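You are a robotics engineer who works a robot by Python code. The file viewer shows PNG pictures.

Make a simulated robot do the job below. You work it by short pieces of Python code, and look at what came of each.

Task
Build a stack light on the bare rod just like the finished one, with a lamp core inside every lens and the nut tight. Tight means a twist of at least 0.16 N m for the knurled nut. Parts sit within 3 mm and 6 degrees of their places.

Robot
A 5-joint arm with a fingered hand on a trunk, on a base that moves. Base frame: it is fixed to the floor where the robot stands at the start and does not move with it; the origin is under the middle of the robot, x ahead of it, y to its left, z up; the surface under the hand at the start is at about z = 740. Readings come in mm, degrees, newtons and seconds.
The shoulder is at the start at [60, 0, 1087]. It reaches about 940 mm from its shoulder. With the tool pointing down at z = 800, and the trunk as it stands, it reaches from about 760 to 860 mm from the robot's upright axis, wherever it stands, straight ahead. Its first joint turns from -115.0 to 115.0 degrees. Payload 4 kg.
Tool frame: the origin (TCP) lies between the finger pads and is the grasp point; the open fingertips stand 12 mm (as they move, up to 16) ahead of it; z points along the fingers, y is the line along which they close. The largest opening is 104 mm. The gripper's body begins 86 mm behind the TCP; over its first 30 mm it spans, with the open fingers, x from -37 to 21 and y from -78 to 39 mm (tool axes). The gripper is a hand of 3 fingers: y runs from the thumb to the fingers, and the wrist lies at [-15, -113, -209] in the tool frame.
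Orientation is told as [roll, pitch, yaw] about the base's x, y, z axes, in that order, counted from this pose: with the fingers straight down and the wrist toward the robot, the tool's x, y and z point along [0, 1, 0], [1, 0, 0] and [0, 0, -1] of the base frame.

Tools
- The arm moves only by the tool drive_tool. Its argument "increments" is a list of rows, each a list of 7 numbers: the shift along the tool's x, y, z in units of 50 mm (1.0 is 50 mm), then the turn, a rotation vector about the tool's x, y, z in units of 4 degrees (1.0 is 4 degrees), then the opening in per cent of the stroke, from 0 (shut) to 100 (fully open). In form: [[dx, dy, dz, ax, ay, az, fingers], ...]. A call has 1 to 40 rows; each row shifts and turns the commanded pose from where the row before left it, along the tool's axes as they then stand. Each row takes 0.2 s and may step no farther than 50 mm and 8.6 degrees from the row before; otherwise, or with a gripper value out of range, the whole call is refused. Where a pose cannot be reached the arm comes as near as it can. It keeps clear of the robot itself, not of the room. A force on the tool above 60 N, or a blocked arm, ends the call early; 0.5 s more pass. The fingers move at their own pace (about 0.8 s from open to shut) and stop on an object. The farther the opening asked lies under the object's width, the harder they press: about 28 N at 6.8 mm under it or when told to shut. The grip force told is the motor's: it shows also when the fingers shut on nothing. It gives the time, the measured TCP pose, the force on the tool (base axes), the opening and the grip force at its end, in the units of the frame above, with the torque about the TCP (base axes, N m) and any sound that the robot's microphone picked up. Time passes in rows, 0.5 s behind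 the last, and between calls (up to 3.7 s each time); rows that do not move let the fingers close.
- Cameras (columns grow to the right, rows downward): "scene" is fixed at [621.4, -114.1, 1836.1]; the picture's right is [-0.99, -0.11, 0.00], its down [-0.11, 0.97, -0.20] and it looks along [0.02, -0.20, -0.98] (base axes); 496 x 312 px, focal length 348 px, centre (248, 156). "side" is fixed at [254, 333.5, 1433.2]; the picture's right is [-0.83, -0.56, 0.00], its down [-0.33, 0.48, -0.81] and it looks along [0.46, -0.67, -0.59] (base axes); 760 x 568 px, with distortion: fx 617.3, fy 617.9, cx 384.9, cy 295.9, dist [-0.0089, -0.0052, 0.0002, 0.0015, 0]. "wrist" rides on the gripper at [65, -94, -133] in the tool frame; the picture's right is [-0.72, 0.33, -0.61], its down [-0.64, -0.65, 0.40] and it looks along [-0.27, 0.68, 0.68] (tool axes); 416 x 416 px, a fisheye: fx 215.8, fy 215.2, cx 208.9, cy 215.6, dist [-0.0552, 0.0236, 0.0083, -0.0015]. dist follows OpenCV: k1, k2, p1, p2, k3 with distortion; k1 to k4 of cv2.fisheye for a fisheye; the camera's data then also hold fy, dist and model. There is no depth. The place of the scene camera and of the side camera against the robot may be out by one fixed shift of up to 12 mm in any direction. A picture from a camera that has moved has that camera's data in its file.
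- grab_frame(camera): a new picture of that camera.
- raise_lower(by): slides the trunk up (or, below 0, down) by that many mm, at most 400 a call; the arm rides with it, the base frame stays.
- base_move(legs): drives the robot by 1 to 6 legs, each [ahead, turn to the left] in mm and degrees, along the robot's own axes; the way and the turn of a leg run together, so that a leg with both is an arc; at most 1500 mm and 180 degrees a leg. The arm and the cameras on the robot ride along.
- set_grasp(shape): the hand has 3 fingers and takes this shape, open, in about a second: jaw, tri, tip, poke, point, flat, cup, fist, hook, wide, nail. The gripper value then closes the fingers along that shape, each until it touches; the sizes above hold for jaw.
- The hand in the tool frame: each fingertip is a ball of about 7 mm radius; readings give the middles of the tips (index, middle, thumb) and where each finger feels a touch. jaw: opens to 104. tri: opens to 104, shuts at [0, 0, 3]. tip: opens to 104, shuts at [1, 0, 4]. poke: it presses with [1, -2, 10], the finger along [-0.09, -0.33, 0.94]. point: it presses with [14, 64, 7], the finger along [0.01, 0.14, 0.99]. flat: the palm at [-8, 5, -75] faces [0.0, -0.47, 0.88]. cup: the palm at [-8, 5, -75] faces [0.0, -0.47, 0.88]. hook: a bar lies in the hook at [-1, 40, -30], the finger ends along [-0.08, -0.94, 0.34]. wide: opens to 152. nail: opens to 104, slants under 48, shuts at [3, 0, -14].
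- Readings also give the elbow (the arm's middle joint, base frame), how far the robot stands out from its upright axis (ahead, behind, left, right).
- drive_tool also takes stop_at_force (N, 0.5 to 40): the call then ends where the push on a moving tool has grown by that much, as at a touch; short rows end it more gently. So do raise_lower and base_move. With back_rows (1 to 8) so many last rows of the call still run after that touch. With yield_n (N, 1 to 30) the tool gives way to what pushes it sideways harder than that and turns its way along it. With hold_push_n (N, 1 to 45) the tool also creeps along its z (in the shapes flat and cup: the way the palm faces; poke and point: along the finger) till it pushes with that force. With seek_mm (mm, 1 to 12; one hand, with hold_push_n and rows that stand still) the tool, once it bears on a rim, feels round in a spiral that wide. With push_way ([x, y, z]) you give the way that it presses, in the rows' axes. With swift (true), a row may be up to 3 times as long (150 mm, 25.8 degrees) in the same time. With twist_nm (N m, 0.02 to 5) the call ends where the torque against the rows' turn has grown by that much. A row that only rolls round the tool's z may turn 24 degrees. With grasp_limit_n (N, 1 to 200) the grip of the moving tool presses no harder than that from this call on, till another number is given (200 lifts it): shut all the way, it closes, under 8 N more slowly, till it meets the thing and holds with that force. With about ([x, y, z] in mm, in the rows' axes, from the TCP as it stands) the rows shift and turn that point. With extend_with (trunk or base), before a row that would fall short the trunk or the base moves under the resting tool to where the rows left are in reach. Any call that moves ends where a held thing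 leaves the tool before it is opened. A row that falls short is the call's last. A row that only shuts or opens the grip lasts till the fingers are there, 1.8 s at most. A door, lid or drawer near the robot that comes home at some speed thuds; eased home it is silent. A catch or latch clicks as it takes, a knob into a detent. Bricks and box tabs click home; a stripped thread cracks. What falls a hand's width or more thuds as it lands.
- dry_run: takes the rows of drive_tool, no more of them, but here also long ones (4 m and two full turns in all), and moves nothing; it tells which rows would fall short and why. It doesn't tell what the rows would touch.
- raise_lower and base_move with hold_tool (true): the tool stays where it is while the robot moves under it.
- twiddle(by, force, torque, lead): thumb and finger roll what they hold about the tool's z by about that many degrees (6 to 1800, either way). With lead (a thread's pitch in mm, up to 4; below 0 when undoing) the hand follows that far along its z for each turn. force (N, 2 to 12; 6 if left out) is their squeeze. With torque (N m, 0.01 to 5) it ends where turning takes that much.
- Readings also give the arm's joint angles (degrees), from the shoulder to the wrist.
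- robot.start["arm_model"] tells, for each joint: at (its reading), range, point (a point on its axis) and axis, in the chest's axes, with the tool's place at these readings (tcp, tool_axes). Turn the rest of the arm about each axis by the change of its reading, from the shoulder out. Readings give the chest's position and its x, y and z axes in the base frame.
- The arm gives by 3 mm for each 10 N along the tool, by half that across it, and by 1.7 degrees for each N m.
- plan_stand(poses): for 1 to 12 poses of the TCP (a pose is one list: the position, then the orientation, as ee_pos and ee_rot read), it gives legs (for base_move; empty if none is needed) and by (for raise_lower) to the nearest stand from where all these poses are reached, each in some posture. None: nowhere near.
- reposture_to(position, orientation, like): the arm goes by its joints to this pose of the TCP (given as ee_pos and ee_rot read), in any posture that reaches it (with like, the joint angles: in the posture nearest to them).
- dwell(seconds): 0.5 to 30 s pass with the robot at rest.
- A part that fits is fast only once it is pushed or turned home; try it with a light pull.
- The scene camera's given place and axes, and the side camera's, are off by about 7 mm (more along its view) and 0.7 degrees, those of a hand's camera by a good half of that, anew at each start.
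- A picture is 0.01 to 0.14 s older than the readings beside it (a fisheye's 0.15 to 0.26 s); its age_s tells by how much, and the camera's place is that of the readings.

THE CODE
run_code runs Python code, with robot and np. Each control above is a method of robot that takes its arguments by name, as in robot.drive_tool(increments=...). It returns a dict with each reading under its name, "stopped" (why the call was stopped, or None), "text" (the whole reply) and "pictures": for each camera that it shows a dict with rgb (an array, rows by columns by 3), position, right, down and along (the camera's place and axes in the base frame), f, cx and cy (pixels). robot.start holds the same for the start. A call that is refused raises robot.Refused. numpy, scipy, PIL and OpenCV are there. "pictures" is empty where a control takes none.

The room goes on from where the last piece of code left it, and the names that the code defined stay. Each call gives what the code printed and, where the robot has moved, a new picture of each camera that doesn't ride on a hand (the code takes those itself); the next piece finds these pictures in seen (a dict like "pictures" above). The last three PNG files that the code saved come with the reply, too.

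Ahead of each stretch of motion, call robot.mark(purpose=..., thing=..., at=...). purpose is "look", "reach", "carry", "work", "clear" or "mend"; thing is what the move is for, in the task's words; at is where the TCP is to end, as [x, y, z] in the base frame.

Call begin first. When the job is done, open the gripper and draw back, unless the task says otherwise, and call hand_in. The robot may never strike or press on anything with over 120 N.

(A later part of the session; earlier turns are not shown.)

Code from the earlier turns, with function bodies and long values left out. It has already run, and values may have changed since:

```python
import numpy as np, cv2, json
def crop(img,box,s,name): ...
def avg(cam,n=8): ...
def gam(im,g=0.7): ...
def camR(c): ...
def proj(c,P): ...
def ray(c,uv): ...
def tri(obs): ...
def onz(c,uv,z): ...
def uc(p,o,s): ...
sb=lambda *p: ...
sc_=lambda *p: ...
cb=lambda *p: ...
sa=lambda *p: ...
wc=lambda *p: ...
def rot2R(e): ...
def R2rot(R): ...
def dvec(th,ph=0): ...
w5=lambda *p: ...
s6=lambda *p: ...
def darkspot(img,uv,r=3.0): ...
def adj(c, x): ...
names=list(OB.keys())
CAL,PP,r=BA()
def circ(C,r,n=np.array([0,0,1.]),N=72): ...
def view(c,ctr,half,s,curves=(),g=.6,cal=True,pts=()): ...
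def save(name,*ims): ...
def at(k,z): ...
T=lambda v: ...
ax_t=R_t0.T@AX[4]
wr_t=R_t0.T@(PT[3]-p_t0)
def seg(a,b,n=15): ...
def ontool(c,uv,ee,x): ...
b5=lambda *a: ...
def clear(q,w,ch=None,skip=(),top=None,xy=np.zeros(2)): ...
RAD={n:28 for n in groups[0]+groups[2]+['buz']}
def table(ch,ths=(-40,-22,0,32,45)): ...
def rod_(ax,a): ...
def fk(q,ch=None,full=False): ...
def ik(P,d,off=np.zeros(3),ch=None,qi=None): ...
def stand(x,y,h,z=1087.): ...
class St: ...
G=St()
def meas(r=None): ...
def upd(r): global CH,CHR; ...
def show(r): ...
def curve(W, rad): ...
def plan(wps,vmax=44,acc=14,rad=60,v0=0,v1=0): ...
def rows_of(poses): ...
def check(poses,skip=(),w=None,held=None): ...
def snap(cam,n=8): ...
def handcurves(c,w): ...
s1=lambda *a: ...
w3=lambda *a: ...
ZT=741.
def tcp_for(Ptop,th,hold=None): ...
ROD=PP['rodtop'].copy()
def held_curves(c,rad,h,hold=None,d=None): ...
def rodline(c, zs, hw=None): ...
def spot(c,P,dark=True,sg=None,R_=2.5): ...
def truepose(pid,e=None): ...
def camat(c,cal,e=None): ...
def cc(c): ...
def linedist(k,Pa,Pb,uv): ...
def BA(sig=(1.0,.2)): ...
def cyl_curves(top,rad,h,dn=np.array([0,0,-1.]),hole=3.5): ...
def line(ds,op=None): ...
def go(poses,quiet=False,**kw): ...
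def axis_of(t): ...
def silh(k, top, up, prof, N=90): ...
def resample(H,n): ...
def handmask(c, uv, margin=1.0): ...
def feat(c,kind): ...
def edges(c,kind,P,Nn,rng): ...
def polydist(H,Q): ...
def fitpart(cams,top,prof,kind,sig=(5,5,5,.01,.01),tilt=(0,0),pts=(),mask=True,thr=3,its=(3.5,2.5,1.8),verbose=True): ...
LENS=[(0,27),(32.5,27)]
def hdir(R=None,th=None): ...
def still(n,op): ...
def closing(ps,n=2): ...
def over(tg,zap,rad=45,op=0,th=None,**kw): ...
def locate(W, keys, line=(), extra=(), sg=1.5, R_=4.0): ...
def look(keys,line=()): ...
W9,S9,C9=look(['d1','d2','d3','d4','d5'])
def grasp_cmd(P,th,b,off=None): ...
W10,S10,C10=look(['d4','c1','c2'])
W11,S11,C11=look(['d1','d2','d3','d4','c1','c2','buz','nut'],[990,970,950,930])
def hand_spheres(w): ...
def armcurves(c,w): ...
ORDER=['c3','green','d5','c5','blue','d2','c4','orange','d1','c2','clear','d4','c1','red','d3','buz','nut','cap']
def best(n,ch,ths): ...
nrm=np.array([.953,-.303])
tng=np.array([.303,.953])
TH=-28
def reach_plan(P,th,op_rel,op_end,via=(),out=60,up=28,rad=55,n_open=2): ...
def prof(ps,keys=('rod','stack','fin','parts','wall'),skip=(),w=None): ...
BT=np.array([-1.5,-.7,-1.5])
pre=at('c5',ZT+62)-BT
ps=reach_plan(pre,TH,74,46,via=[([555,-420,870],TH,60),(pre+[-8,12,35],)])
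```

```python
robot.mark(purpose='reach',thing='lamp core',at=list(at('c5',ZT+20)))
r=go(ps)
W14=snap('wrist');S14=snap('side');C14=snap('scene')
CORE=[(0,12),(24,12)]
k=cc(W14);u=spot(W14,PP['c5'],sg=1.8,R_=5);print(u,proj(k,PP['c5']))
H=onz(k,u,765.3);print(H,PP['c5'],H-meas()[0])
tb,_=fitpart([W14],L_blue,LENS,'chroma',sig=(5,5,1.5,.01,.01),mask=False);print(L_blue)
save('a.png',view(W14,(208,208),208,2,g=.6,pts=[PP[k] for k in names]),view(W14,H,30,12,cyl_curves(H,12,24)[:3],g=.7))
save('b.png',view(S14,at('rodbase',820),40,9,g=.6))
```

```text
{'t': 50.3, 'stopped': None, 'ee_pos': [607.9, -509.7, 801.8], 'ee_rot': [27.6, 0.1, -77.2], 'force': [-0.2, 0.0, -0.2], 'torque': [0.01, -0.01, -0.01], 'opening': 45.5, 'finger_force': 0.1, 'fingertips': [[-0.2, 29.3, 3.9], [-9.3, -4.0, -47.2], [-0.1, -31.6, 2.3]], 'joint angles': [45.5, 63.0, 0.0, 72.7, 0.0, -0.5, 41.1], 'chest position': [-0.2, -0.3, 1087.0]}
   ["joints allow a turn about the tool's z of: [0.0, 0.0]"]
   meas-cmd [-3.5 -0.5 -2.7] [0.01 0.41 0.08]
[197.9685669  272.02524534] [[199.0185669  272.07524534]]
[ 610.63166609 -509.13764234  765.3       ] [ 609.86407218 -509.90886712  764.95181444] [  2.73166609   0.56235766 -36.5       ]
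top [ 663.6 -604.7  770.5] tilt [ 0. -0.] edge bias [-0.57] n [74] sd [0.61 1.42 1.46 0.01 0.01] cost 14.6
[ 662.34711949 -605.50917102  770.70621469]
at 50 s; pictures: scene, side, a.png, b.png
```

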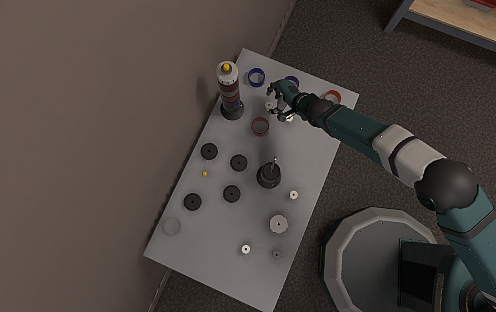

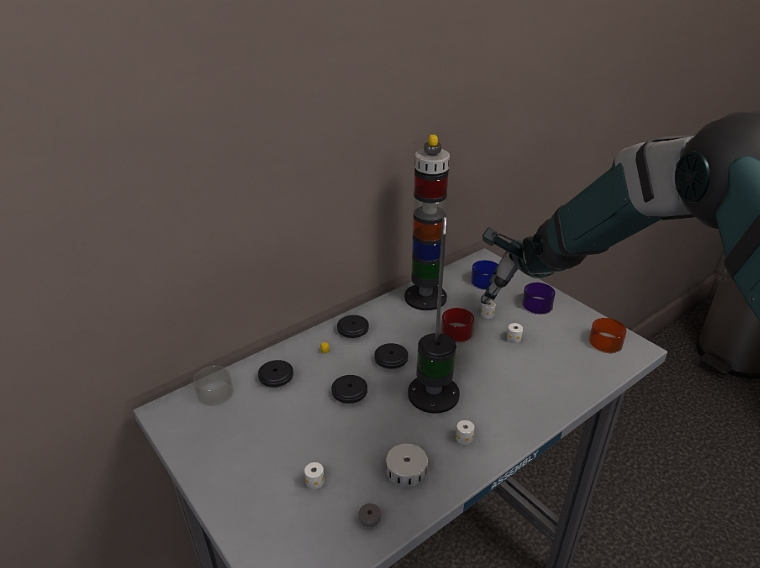

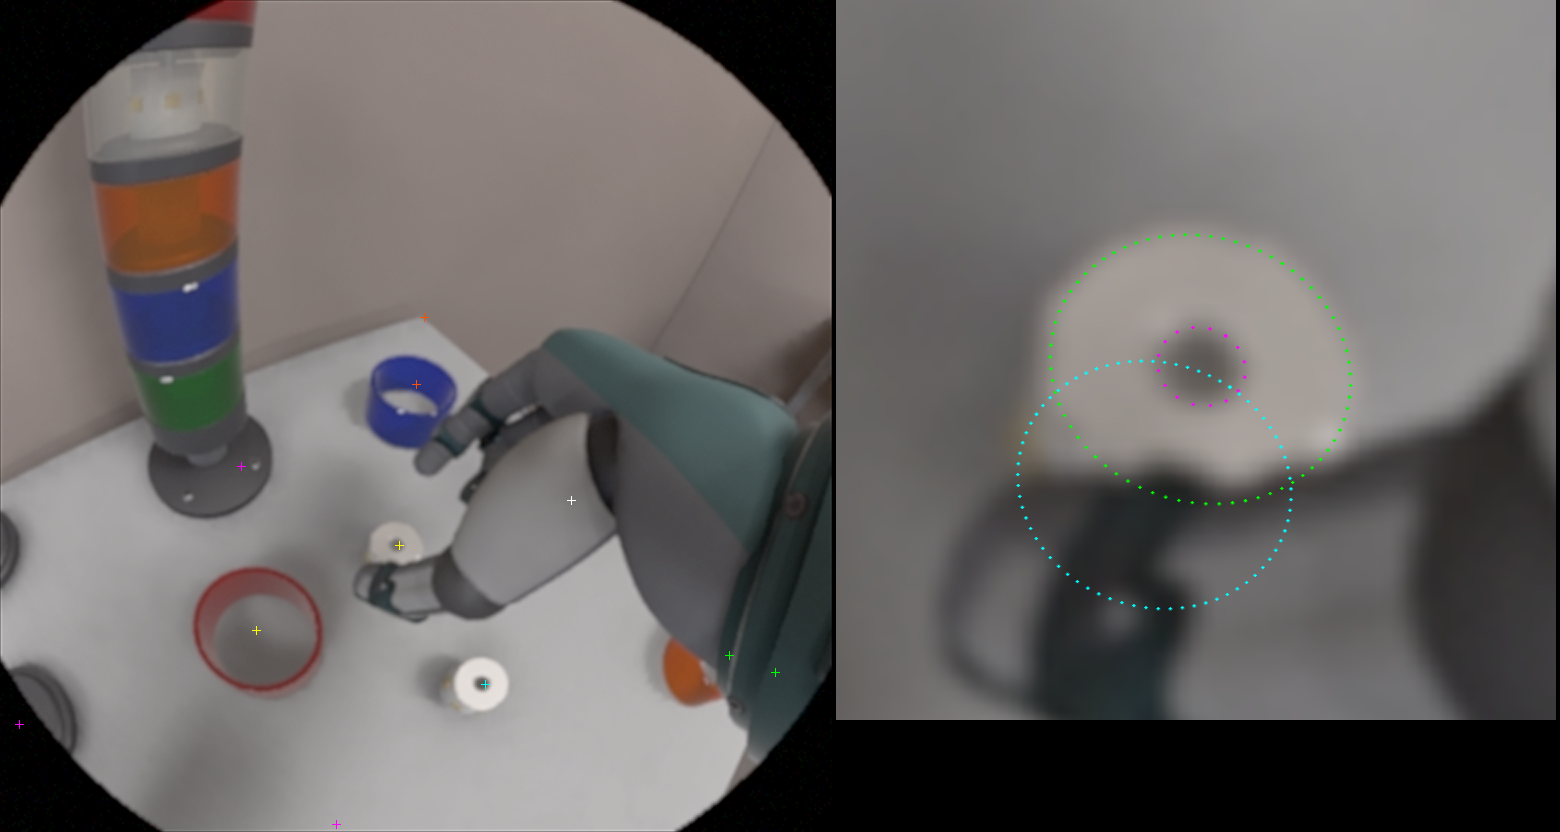

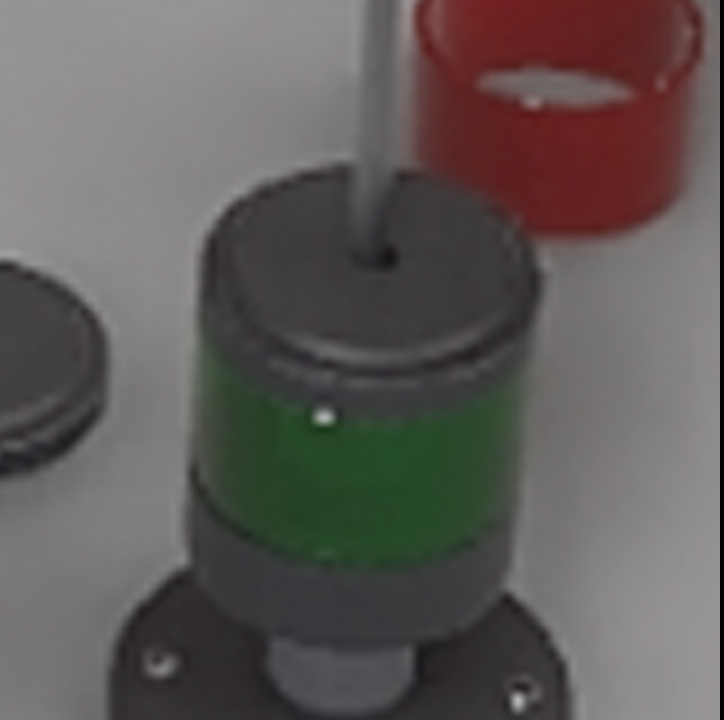

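```python
PINCH=np.array([.3,-1.,3.2])
b=meas()[0]-G.p
tg=grasp_cmd(H-[0,0,7.5],TH,b);print(tg)
ps=plan([(tg+[0,0,20],TH,44),(tg,TH,44)],acc=11)
r=go(closing(ps),grasp_limit_n=10)
W15=snap('wrist');k=cc(W15);pm,Rm=meas();u=spot(W15,H,sg=2,R_=5);H2=onz(k,u,H[2]);G.hold=Rm.T@(H2-pm);print(H2,G.hold)
S15=snap('side')
save('a.png',view(W15,H2,32,11,cyl_curves(H2,12,24)[:3],g=.7),view(S15,H2,32,11,g=.7))
```

```text
[ 612.58800168 -510.00654714  763.18459083]
{'t': 53.6, 'stopped': None, 'ee_pos': [610.2, -510.8, 759.3], 'ee_rot': [27.7, 0.1, -77.2], 'force': [0.2, 0.7, 0.5], 'torque': [0.02, -0.02, -0.02], 'opening': 17.4, 'finger_force': 10.3, 'fingertips': [[0.4, 13.4, 4.1], [-9.2, -3.5, -54.1], [-0.2, -20.1, 3.1]], 'joint angles': [45.5, 68.6, 0.0, 69.2, 0.0, -2.7, 41.2], 'chest position': [-0.1, -0.3, 1087.0]}
   ['mean force: [0.0, -0.05, 0.08]', 'touch: [[0.0, 9.2, 3.7], -, [-0.3, -14.0, 2.5]]', "joints allow a turn about the tool's z of: [0.0, 0.0]"]
   meas-cmd [-2.4 -0.8 -3.9] [0.03 0.31 0.04]
[ 609.78724027 -505.4834597   765.3       ] [ 3.47127459 -5.28633108 -4.94377668]
at 54 s; pictures: scene, side, a.png
```

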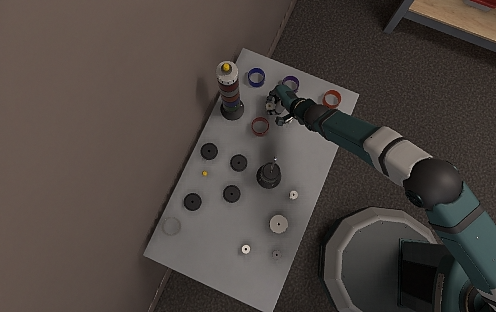

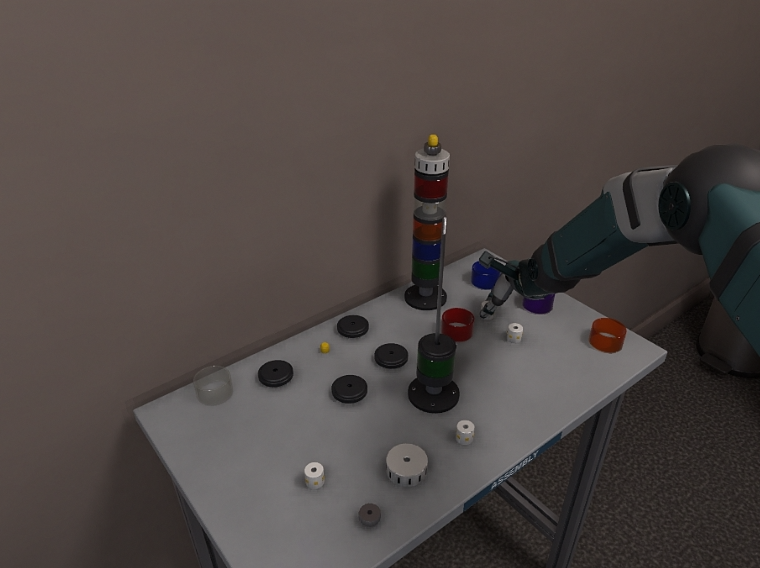

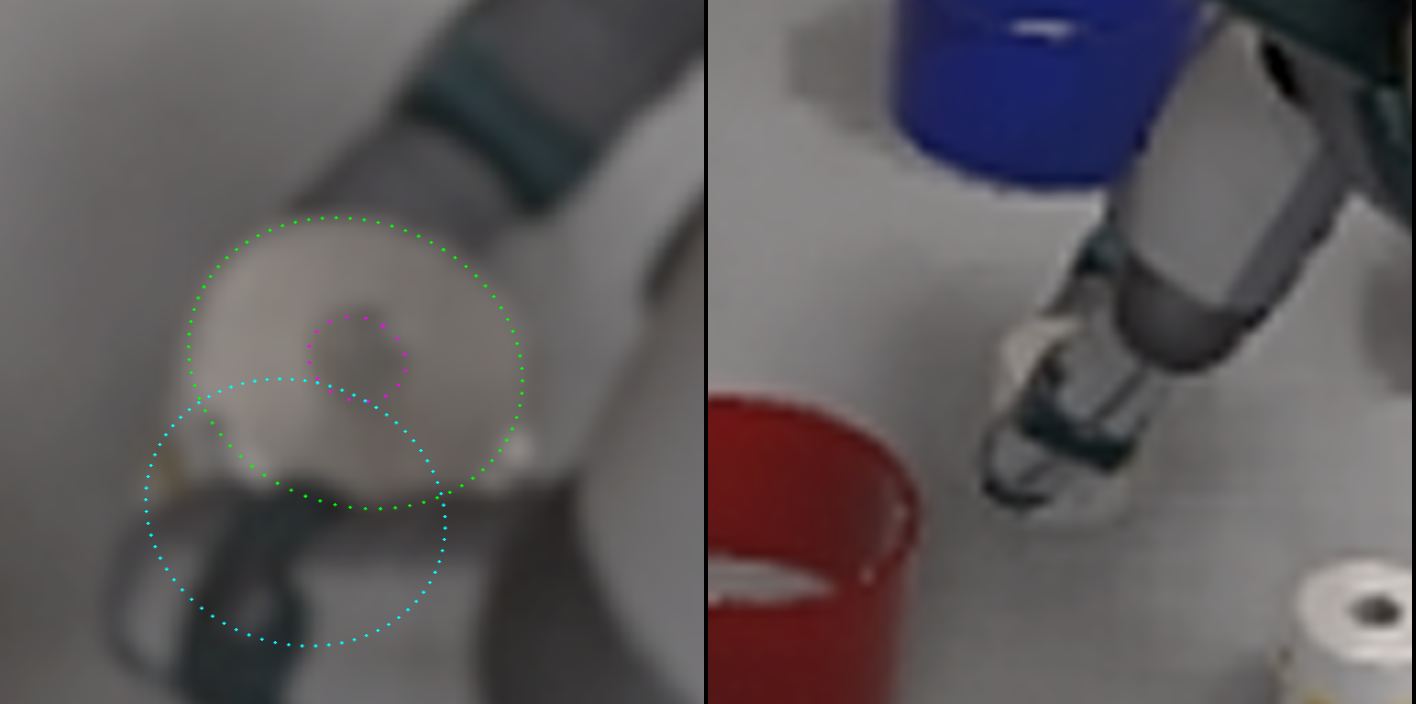

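```python
G.gone.add('c5');G.op=0;G.hold[1]=-4.5
def lift_plan(tg,zap,th=None,up=70,f=.35,rad=70):
    th=G.th if th is None else th
    return plan([(G.p+[0,0,up],G.th,0),(np.r_[G.p[:2]*(1-f)+tg[:2]*f,zap],th,0),(tg,th,0)],rad=rad)
tg=tcp_for(ROD+[0,0,2+24+10],TH)-np.array([-2.2,-2.2,0]);print(tg)
ps=lift_plan(tg,1118);o=check(ps,w=20,held=(13,19))
assert min(v[0] for v in o.values())>=9
robot.mark(purpose='carry',thing='lamp core',at=[float(tg[0]),float(tg[1]),863.])
r=go(ps)
W16,S16,C16=look(['d1','d2','d3','d4','c1','c2','buz','nut'],[970,950,930])
def core_above(W,S,C,h=24,prof=CORE,kind='bright'):
    pt,Rt=truepose(W['pid']);t0=pt+Rt@G.hold;print('guess-rod',(t0-ROD).round(1))
    uW=spot(W,t0,sg=2,R_=4);uC=spot(C,t0,R_=2.)
    if uW is not None: print('wrist hole on z',(onz(cc(W),uW,t0[2])-ROD).round(1))
    if uC is not None: print('scene hole on z',(onz(cc(C),uC,t0[2])-ROD).round(1))
    t,tl=fitpart([S],t0,prof,kind,sig=(2,2,.7,1.5,1.5),thr=3);print('  side: top-rod',(t-ROD).round(1),'bottom-rod',(t-axis_of(tl)*h-ROD).round(1))
    pts=[(c,u,.35) for c,u in((W,uW),(C,uC)) if u is not None]
    t,tl=fitpart([S],t0,prof,kind,sig=(3,3,1.,2,2),thr=3,pts=pts);print('  all: top-rod',(t-ROD).round(1),'bottom-rod',(t-axis_of(tl)*h-ROD).round(1))
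    cv=cyl_curves(t,prof[0][1],h,-axis_of(tl))
    save('a.png',view(W,t-[0,0,15],36,8,cv,g=.7),view(S,t-[0,0,17],22,13,cv,g=.7),view(C,t,13,20,cv,g=.7))
    return t,tl
t,tl=core_above(W16,S16,C16)
```

```text
[ 589.84004827 -281.22250854 1080.45383233]
15 rows {'rod': (20, 13), 'fin': (78, 5), 'wall': (151, 0), 'stack': (115, 0), 'parts': (27, 0), 'held-rod': (9, 14), 'held-fin': (77, 3)} maxrot 0.67
{'t': 57.1, 'stopped': None, 'ee_pos': [588.4, -282.1, 1077.1], 'ee_rot': [27.9, -0.1, -63.3], 'force': [-0.1, -0.3, 0.2], 'torque': [0.02, 0.01, 0.02], 'opening': 17.4, 'finger_force': 10.4, 'fingertips': [[0.4, 13.4, 4.1], [-8.2, -3.3, -58.8], [0.2, -19.5, 2.5]], 'joint angles': [31.4, 14.3, 0.0, 106.9, 0.0, 13.8, 41.4], 'chest position': [-0.1, -0.2, 1087.0]}
   ['touch: [[0.6, 9.2, 4.3], -, [0.6, -14.6, 2.8]]', "joints allow a turn about the tool's z of: [0.0, 0.0]"]
   meas-cmd [-1.4 -0.9 -3.4] [-0.13  0.04 -0.15]
pose 11 err [-0.12 -0.22 -0.53 -0.02  0.09 -0.08] true-cmd [-1.6 -1.1 -3.9] ['d1', 'd2', 'd3', 'd4', 'c1', 'c2', 'buz', 'nut'] 3 res [ 0.5  0.2 -0.1  0.1  0.   0.1 -0.   0.  -0.1 -0.1 -0.  -0.2 -0.  -0.1
  0.   0.  -0.1 -0.1  0.1]
guess-rod [ 0.6  1.1 32.1]
wrist hole on z [-1.3  0.6 32.1]
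scene hole on z [-1.4  1.1 32.1]
top [ 586.6 -278.  1082.5] tilt [0.6 0.4] edge bias [0.29] n [50] sd [0.59 1.07 0.59 1.21 1.45] cost 7.1
  side: top-rod [ 0.3  1.1 32.1] bottom-rod [0.  0.9 8.1]
top [ 585.9 -277.  1083.2] tilt [0.  0.6] edge bias [0.34] n [48] sd [0.43 0.69 0.52 1.37 1.84] cost 9.1
  all: top-rod [-0.4  2.1 32.7] bottom-rod [-0.4  1.8  8.7]
at 57 s; pictures: scene, side, a.png
```

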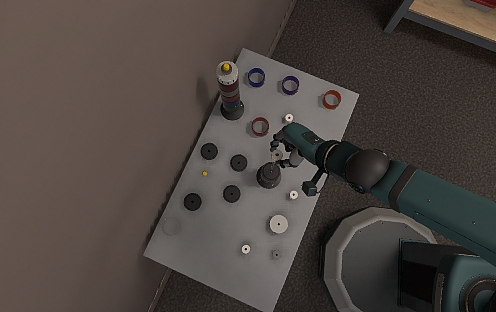

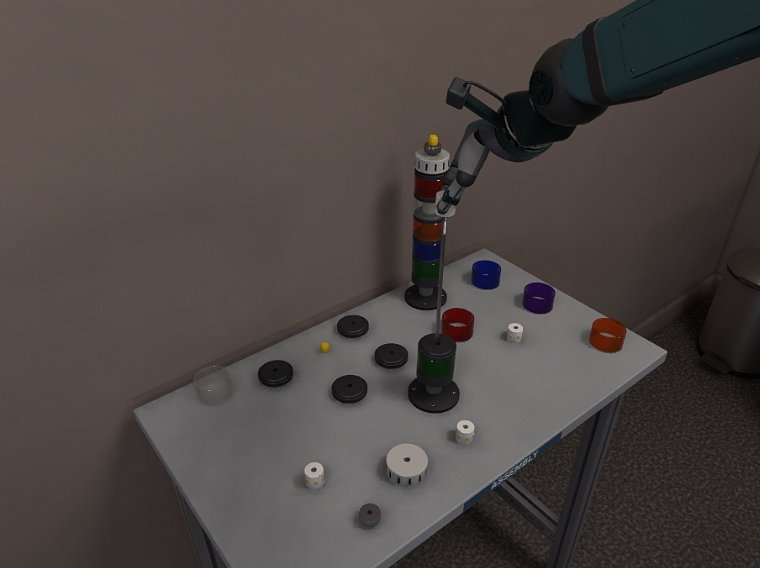

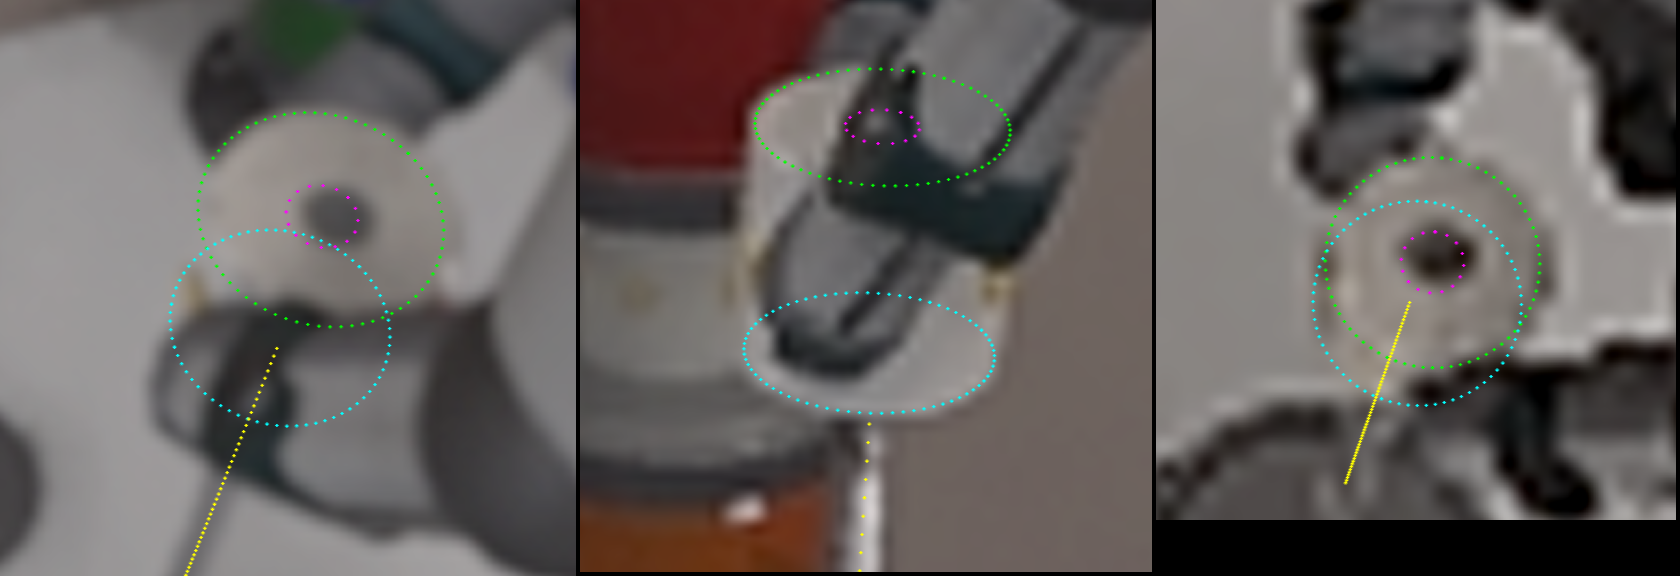

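```python
def thread(dx,dy,depth=30,f=3,gap=8):
    zs=[3]+list(np.arange(6,gap+8,3))+list(np.linspace(gap+12,depth,3))
    r=go(line([(dx,dy,-z) for z in zs]),stop_at_force=f);return not r['stopped']
def lower(z_read,f=4,slow=8,extra=4.5,dxy=(0,0)):
    # z_read: reading of the TCP's height at which the part should be seated
    b=meas()[0]-G.p
    if G.p[2]-(z_read-b[2]+slow)>3:
        r=go(plan([(np.r_[G.p[:2]+dxy,z_read-b[2]+slow],(G.th,G.ph),0)],vmax=34,acc=11))
        if r['stopped']: return r
    d=meas()[0][2]-z_read
    zs=list(np.arange(3,d-2,2.5));zs+=list(np.arange(max(d-2,1.5),d+extra,1.5))
    r=go(line([(0,0,-z) for z in zs]),stop_at_force=f);print('   seated at',r['ee_pos'][2],'expected',z_read);return r
if thread(.5,-1.0,27):
    lower(759.3+104,f=3)
W17=snap('wrist');S17=snap('side')
save('a.png',view(W17,meas()[0],55,7,g=.5),view(S17,meas()[0],36,11,g=.5))
```

```text
{'t': 59.1, 'stopped': None, 'ee_pos': [589.2, -283.2, 1051.3], 'ee_rot': [27.9, -0.1, -63.3], 'force': [1.1, -0.7, -0.4], 'torque': [0.01, 0.02, 0.0], 'opening': 17.4, 'finger_force': 9.9, 'fingertips': [[0.4, 13.4, 4.1], [-8.2, -3.3, -58.8], [0.2, -19.5, 2.5]], 'joint angles': [31.4, 16.4, 0.0, 108.7, 0.0, 9.9, 41.3], 'chest position': [-0.1, -0.2, 1087.0]}
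   ['touch: [[-0.7, 9.2, 3.4], -, [0.4, -14.2, 2.6]]', "joints allow a turn about the tool's z of: [0.0, 0.0]"]
   meas-cmd [-1.1 -1.  -2.2] [-0.13  0.04 -0.08]
{'t': 61.2, 'stopped': None, 'ee_pos': [587.9, -281.9, 870.9], 'ee_rot': [27.9, -0.1, -63.3], 'force': [-0.6, 0.5, 0.1], 'torque': [-0.04, -0.01, -0.03], 'opening': 17.3, 'finger_force': 9.9, 'fingertips': [[0.4, 13.4, 4.1], [-8.2, -3.3, -58.8], [0.2, -19.5, 2.5]], 'joint angles': [31.5, 36.7, 0.0, 113.1, 0.0, -14.9, 41.3], 'chest position': [-0.1, -0.3, 1087.0]}
   ['touch: [[-0.1, 9.2, 3.7], -, [-0.3, -13.8, 2.1]]', "joints allow a turn about the tool's z of: [0.0, 0.0]"]
   meas-cmd [-2.4  0.3 -2.6] [-0.13  0.04 -0.08]
{'t': 63.2, 'stopped': "stopped in row 7: the force on the tool changed by as much as was asked; the commanded pose now lies on the row's line, as far along as the tool got", 'ee_pos': [589.2, -282.8, 862.6], 'ee_rot': [27.9, -0.1, -63.3], 'force': [0.2, 0.0, 0.7], 'torque': [-0.04, -0.01, 0.02], 'opening': 17.3, 'finger_force': 10.1, 'fingertips': [[0.4, 13.4, 4.1], [-8.2, -3.3, -58.8], [0.2, -19.5, 2.5]], 'joint angles': [31.5, 37.9, 0.0, 112.9, 0.0, -16.0, 41.3], 'chest position': [-0.3, -0.1, 1087.0]}
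   ['touch: [[0.0, 9.1, 4.8], -, [0.3, -13.9, 3.1]]', "joints allow a turn about the tool's z of: [0.0, 0.0]", "stopped in row 7: the force on the tool changed by as much as was asked; the commanded pose now lies on the row's line, as far along as the tool got"]
   meas-cmd [-2.4  0.3 -2.6] [-0.13  0.04 -0.07]
   seated at 862.6 expected 863.3
at 63 s; pictures: scene, side, a.png
```

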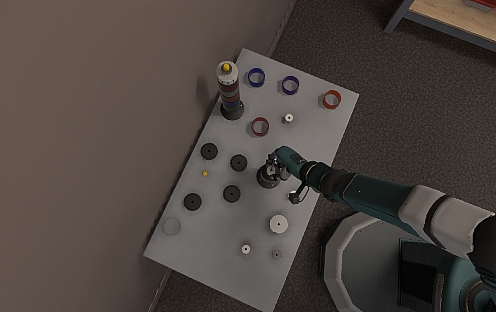

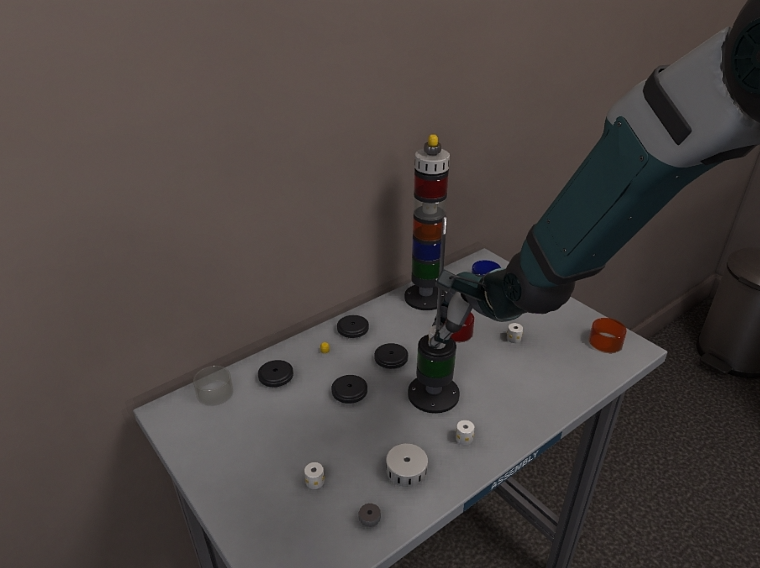

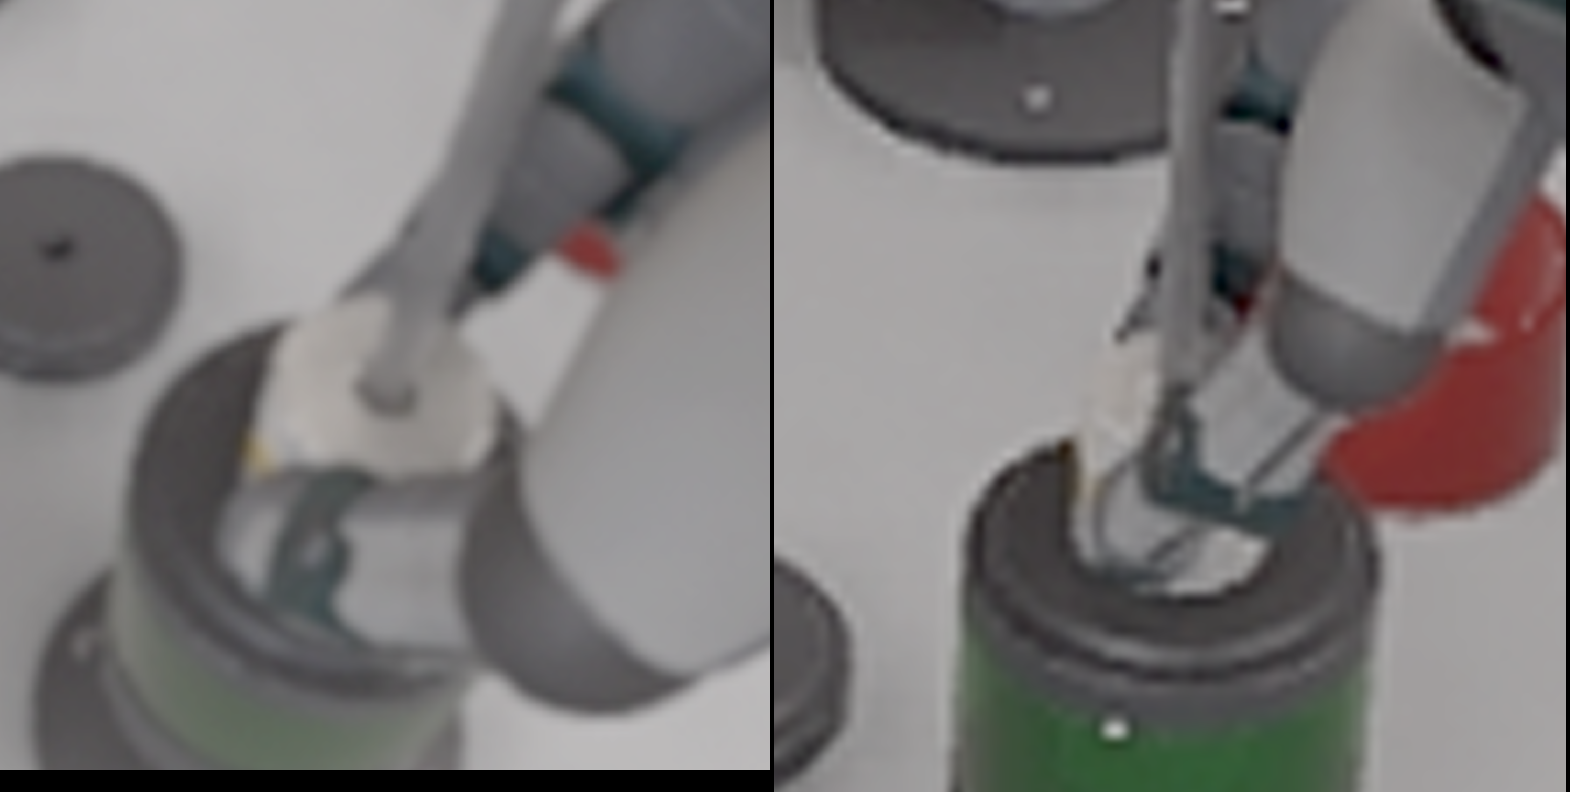

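```python
G.top=868;TH=-38
BT=np.array([-2.3,-.5,-3])
pre=np.r_[L_blue[:2],ZT+68]-BT
ps=reach_plan(pre,TH,46,72,via=[([575,-470,890],-33,65),(pre+[-10,14,32],)],out=55,up=22)
prof(ps);check(ps)
tg=np.r_[L_blue[:2],ZT+26]-BT;print(ik(tg,dvec(TH))[2:])
print(robot.dry_run(increments=rows_of(ps+[(*ik(tg,dvec(TH))[:2],72)]))['text'])
```

```text
[ 592. -283.  865.] -28 46 {'rod': 15, 'stack': -10}
[ 592. -283.  865.] -28 46 {'rod': 15, 'stack': -10}
[ 586. -286.  868.] -28 46 {'rod': 14, 'stack': -11}
[ 571. -296.  874.] -28 46 {'rod': 18, 'stack': -4}
[ 555. -321.  884.] -29 48 {'rod': 33, 'stack': 12}
[ 553. -360.  888.] -30 52 {'stack': 32}
[ 561. -399.  889.] -31 57 {}
[ 569. -437.  889.] -32 61 {}
[ 582. -474.  884.] -33 65 {}
[ 600. -508.  875.] -35 67 {}
[ 621. -539.  864.] -36 69 {}
[ 641. -570.  850.] -37 71 {}
[ 656. -592.  832.] -38 72 {}
[ 663. -602.  818.] -38 72 {'parts': 37}
[ 665. -605.  812.] -38 72 {'parts': 31}
15 rows {'rod': (14, 2), 'fin': (58, 14), 'wall': (63, 14), 'stack': (-11, 2), 'parts': (31, 14)} maxrot 1.02
(array([47.48847064, 93.63447671, 19.13754886, 16.23720751, 52.38380433]), np.float64(2.2030449901901654e-11))
every row is in reach
fingertips at the last pose, as now bent (base frame): [[663.0, -618.0, 763.0], [618.0, -604.0, 808.0], [661.0, -586.0, 764.0]]
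at 63 s; pictures: scene, side
```

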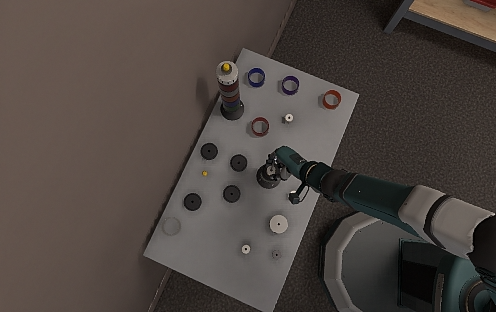

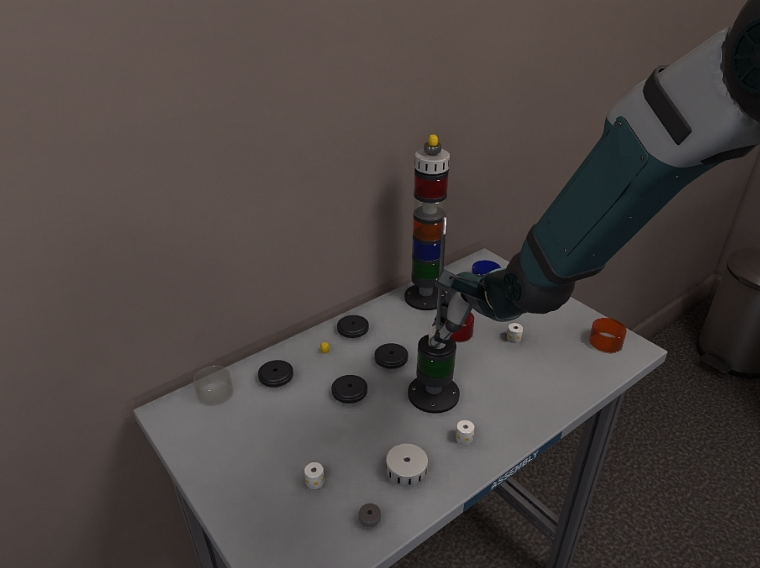

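```python
def toolpts(c,L): return [c['ee'][0]+c['ee'][1]@np.array(v,float) for v in L]
ims=[]
for W in(W9,W14,W10):
    ims.append(view(W,(245,235),(42,42),6,g=.55,pts=toolpts(W,[W['r']['fingertips'][1],(-12,12,-36),(-12,5,-28),(-12,21,-32)])));print(view.o)
save('a.png',*ims)
ims=[]
for C in(C9,C14,C11):
    ims.append(view(C,C['ee'][0]+C['ee'][1]@[-5,0,-30],24,11,g=.55,pts=toolpts(C,[C['r']['fingertips'][1],(-12,12,-36),(-12,5,-28),(-12,21,-32)])))
save('b.png',*ims)
for W,uv in((W9,(232,243.5)),(W14,(234,246)),(W9,(245,217))):
    for x in(-10,-3): print(ontool(cc(W),uv,truepose(W['pid']) if 'pid' in W else W['ee'],x).round())
```

```text
(203, 193, 6)
(203, 193, 6)
(203, 193, 6)
[-10.  16. -14.]
[ -3.   6. -25.]
[-10.  10. -16.]
[ -3.   1. -26.]
[-10.  45. -20.]
[ -3.  32. -30.]
at 63 s; pictures: a.png, b.png
```

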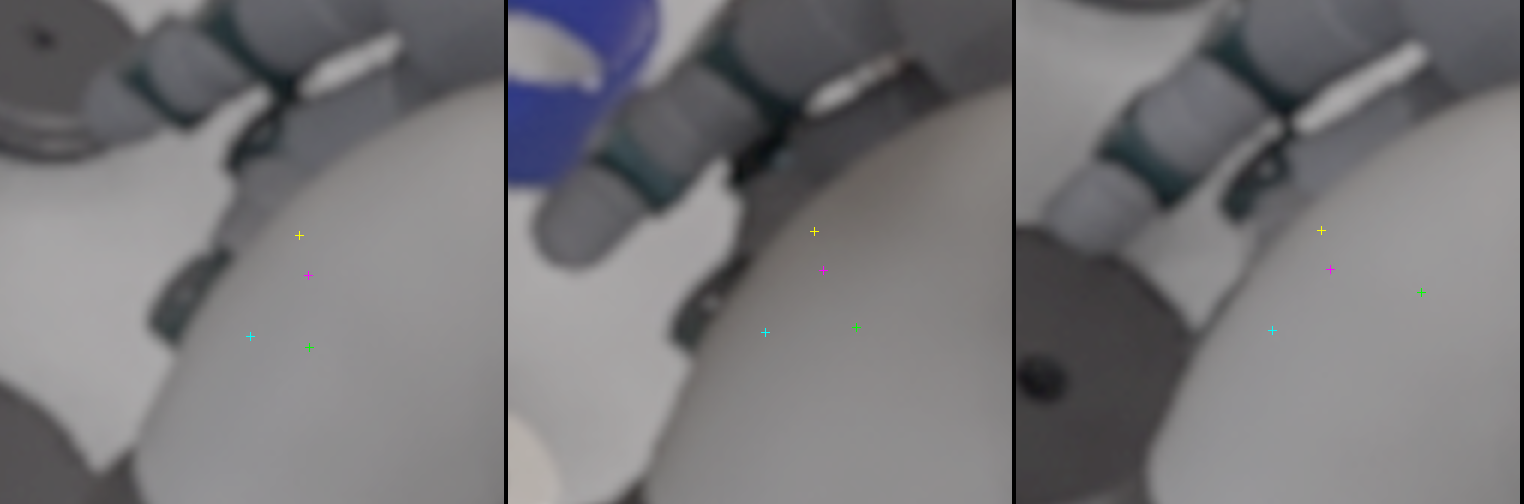

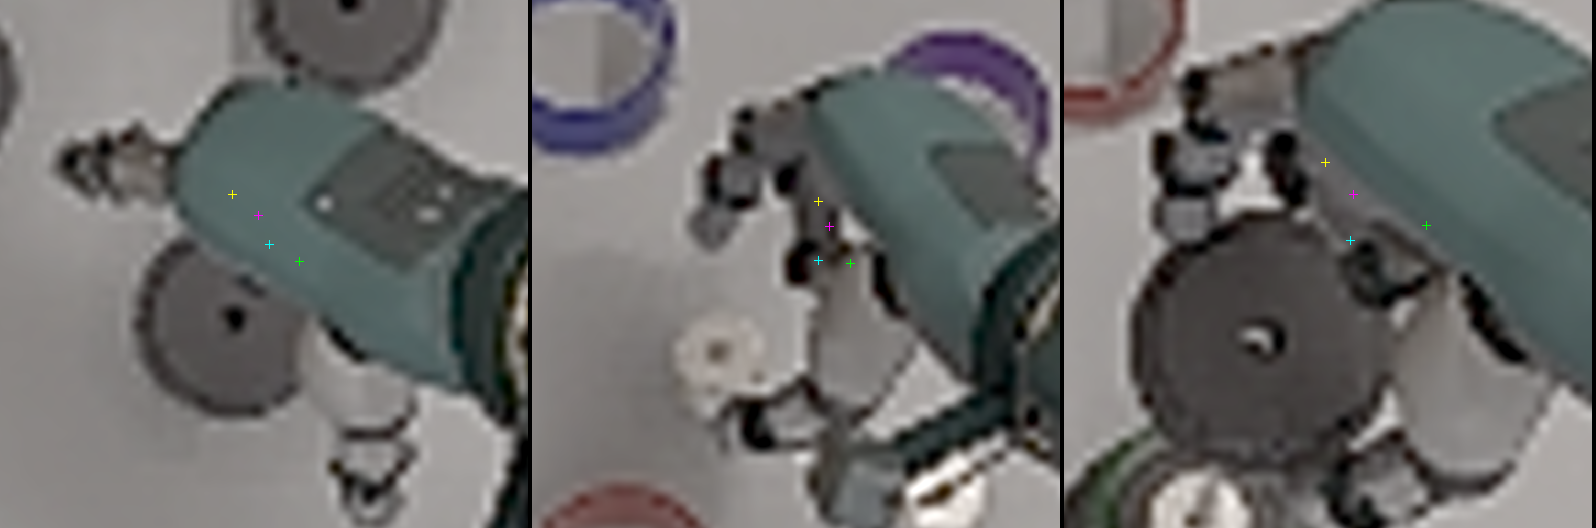

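```python
def hand_spheres(w):
    y=w/2+7;S=[];bend=8*(59-y)/52
    def cap(a,b,ra,rb,n=5):
        for t in np.linspace(0,1,n): S.append(np.r_[np.array(a)*(1-t)+np.array(b)*t,ra*(1-t)+rb*t])
    pip=(6,(26+y)/2+bend,-35)
    cap((12,26,-77),pip,11,11);cap(pip,(1,y,3),11,7.5)
    cap((-15,26,-77),(-12,29,-33),11,11,4);cap((-12,29,-33),(-11,3,-28),11,11,3);cap((-11,3,-28),(-9,-4,-50),10,8,3)
    mcp=(2,-(18+y*.42)-bend*1.2,-51)
    cap((3,-16,-93),mcp,15,12);cap(mcp,(0,-y,3),11,8)
    for x in(-16,2):
        cap((x,20,-90),(x*.8-3,-45,-120),19,23)
    cap(wr_t+ax_t*95,wr_t,33,41,6)
    S.append(np.r_[69,-102,-141,18]);cap((65,-100,-140),(15,-80,-160),11,11)
    return np.array(S)
robot.mark(purpose='reach',thing='blue lens',at=list(tg))
r=go(ps)
W18=snap('wrist');S18=snap('side');C18=snap('scene')
tb,_=fitpart([W18],np.r_[L_blue[:2],773.7],LENS,'chroma',sig=(5,5,.3,.01,.01));print(L_blue,tb-meas()[0])
save('a.png',view(W18,(208,208),208,2,g=.6),view(W18,tb-[0,0,10],45,9,cyl_curves(tb,27,32.5)[:3],g=.7))
```

```text
{'t': 67.5, 'stopped': None, 'ee_pos': [660.5, -606.0, 808.1], 'ee_rot': [37.7, 0.1, -86.8], 'force': [-0.3, -0.5, -0.5], 'torque': [-0.01, 0.03, 0.01], 'opening': 73.0, 'finger_force': 0.1, 'fingertips': [[0.2, 44.3, 3.9], [-7.9, -3.6, -47.2], [-0.8, -45.5, 3.3]], 'joint angles': [47.8, 83.2, 0.0, 33.5, 0.0, 12.5, 52.2], 'chest position': [-0.1, -0.4, 1087.1]}
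   ["joints allow a turn about the tool's z of: [0.0, 0.0]"]
   meas-cmd [-4.1 -1.  -3.9] [ 0.08  0.31 -0.07]
top [ 661.6 -604.4  773.7] tilt [0. 0.] edge bias [-0.34] n [33] sd [0.36 0.33 0.3  0.01 0.01] cost 2.3
[ 662.34711949 -605.50917102  770.70621469] [  1.14118677   1.64359744 -34.40947929]
at 67 s; pictures: scene, side, a.png
```

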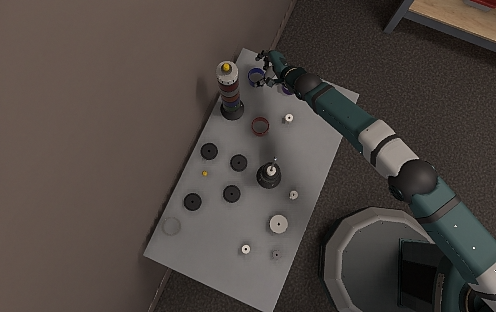

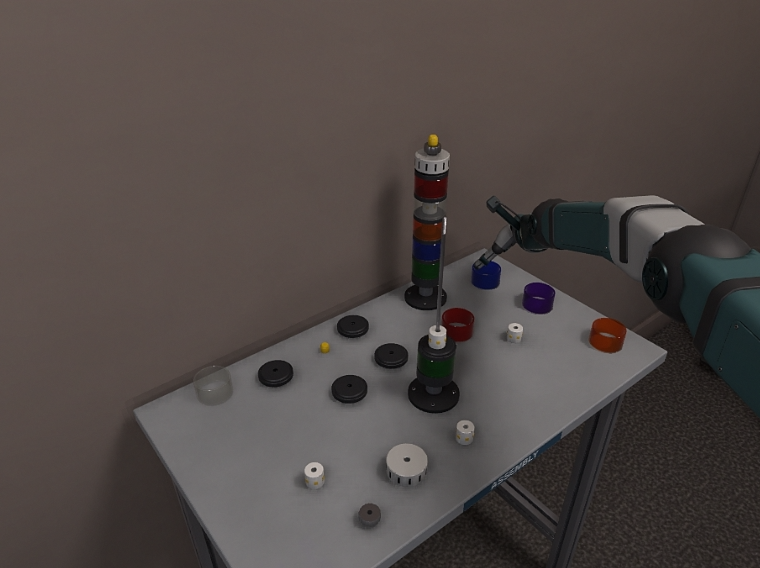

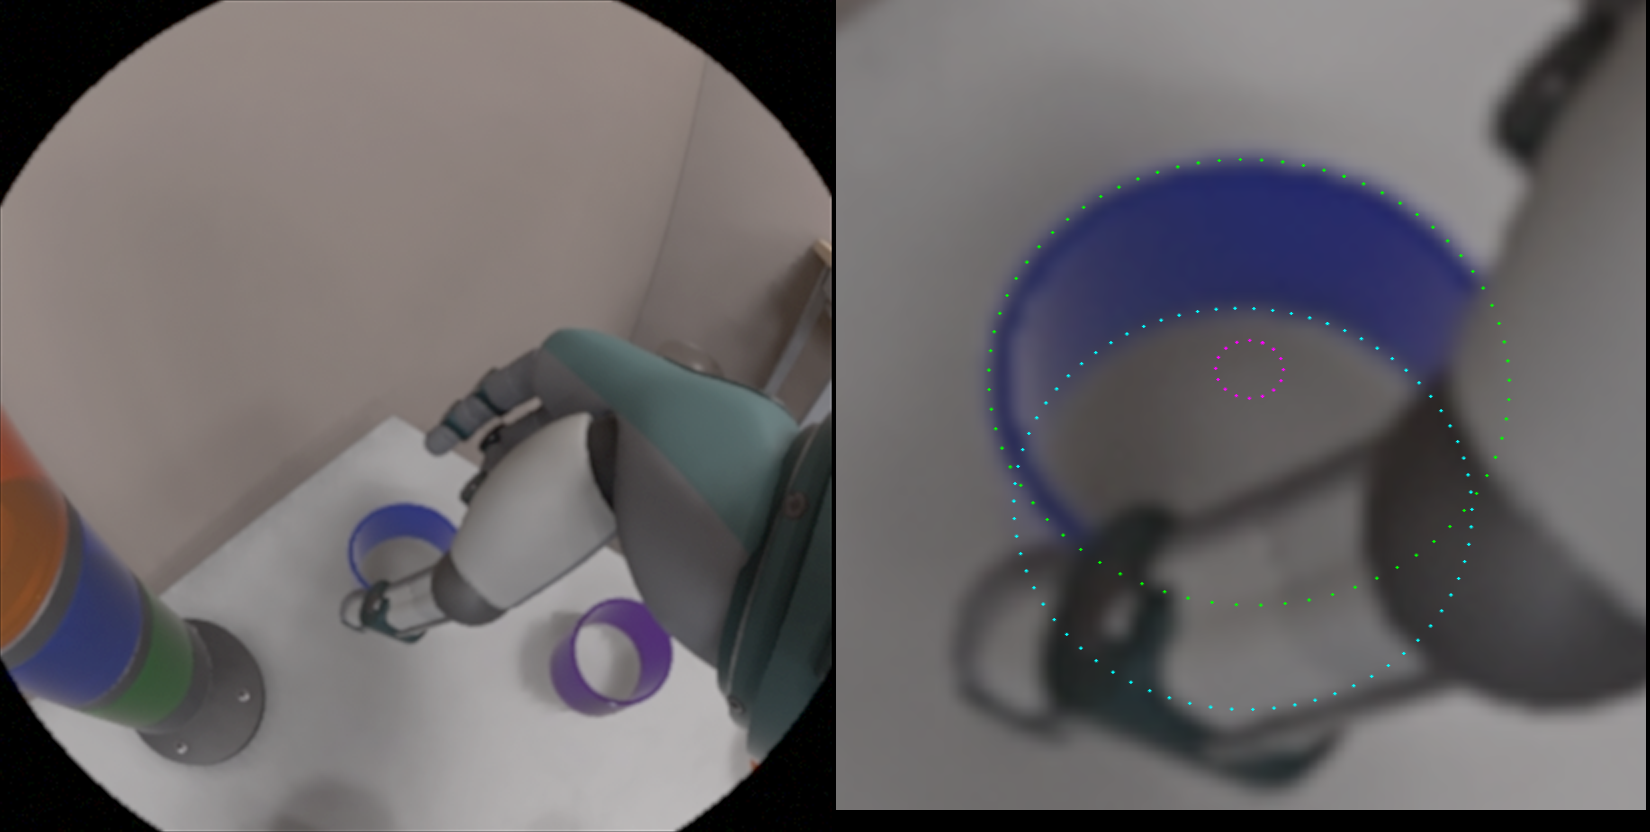

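```python
PINCH=np.array([0.,-1.2,3.4])
b=meas()[0]-G.p
tg=grasp_cmd(tb-[0,0,7.],TH,b);print(tg)
ps=plan([(tg+[0,0,20],TH,70),(tg,TH,70)],acc=10)
r=go(closing(ps),grasp_limit_n=10)
W19=snap('wrist');S19=snap('side');pm,Rm=meas();zpick=pm[2]
t,_=fitpart([W19],tb,LENS,'chroma',sig=(5,5,.3,.01,.01));G.hold=Rm.T@(t-pm);print(G.hold,t-pm)
save('a.png',view(W19,t-[0,0,10],50,8,cyl_curves(t,27,32.5)[:3],g=.7),view(S19,t,32,12,g=.7))
```

```text
[ 663.76060852 -604.67329424  773.26975728]
{'t': 70.0, 'stopped': None, 'ee_pos': [660.2, -604.7, 769.8], 'ee_rot': [37.9, 0.0, -86.8], 'force': [-0.4, 0.7, 0.2], 'torque': [0.03, -0.02, -0.02], 'opening': 48.9, 'finger_force': 10.2, 'fingertips': [[0.2, 27.9, 3.5], [-7.2, -4.8, -51.3], [0.9, -36.3, 3.1]], 'joint angles': [47.7, 90.4, 0.0, 25.5, 0.0, 13.1, 52.2], 'chest position': [-0.1, -0.3, 1087.0]}
   ['mean force: [-0.13, 0.03, -0.03]', 'touch: [[-0.3, 24.5, 3.6], -, [0.1, -30.0, 3.2]]', "joints allow a turn about the tool's z of: [0.0, 0.0]"]
   meas-cmd [-3.6 -0.  -3.5] [-0.01  0.1  -0.05]
top [ 661.7 -598.3  773.7] tilt [0. 0.] edge bias [0.06] n [27] sd [0.33 0.34 0.3  0.01 0.01] cost 3.2
[ 3.86404886 -6.29104493 -1.92219827] [1.51419282 6.385526   3.89040409]
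at 70 s; pictures: scene, side, a.png
```

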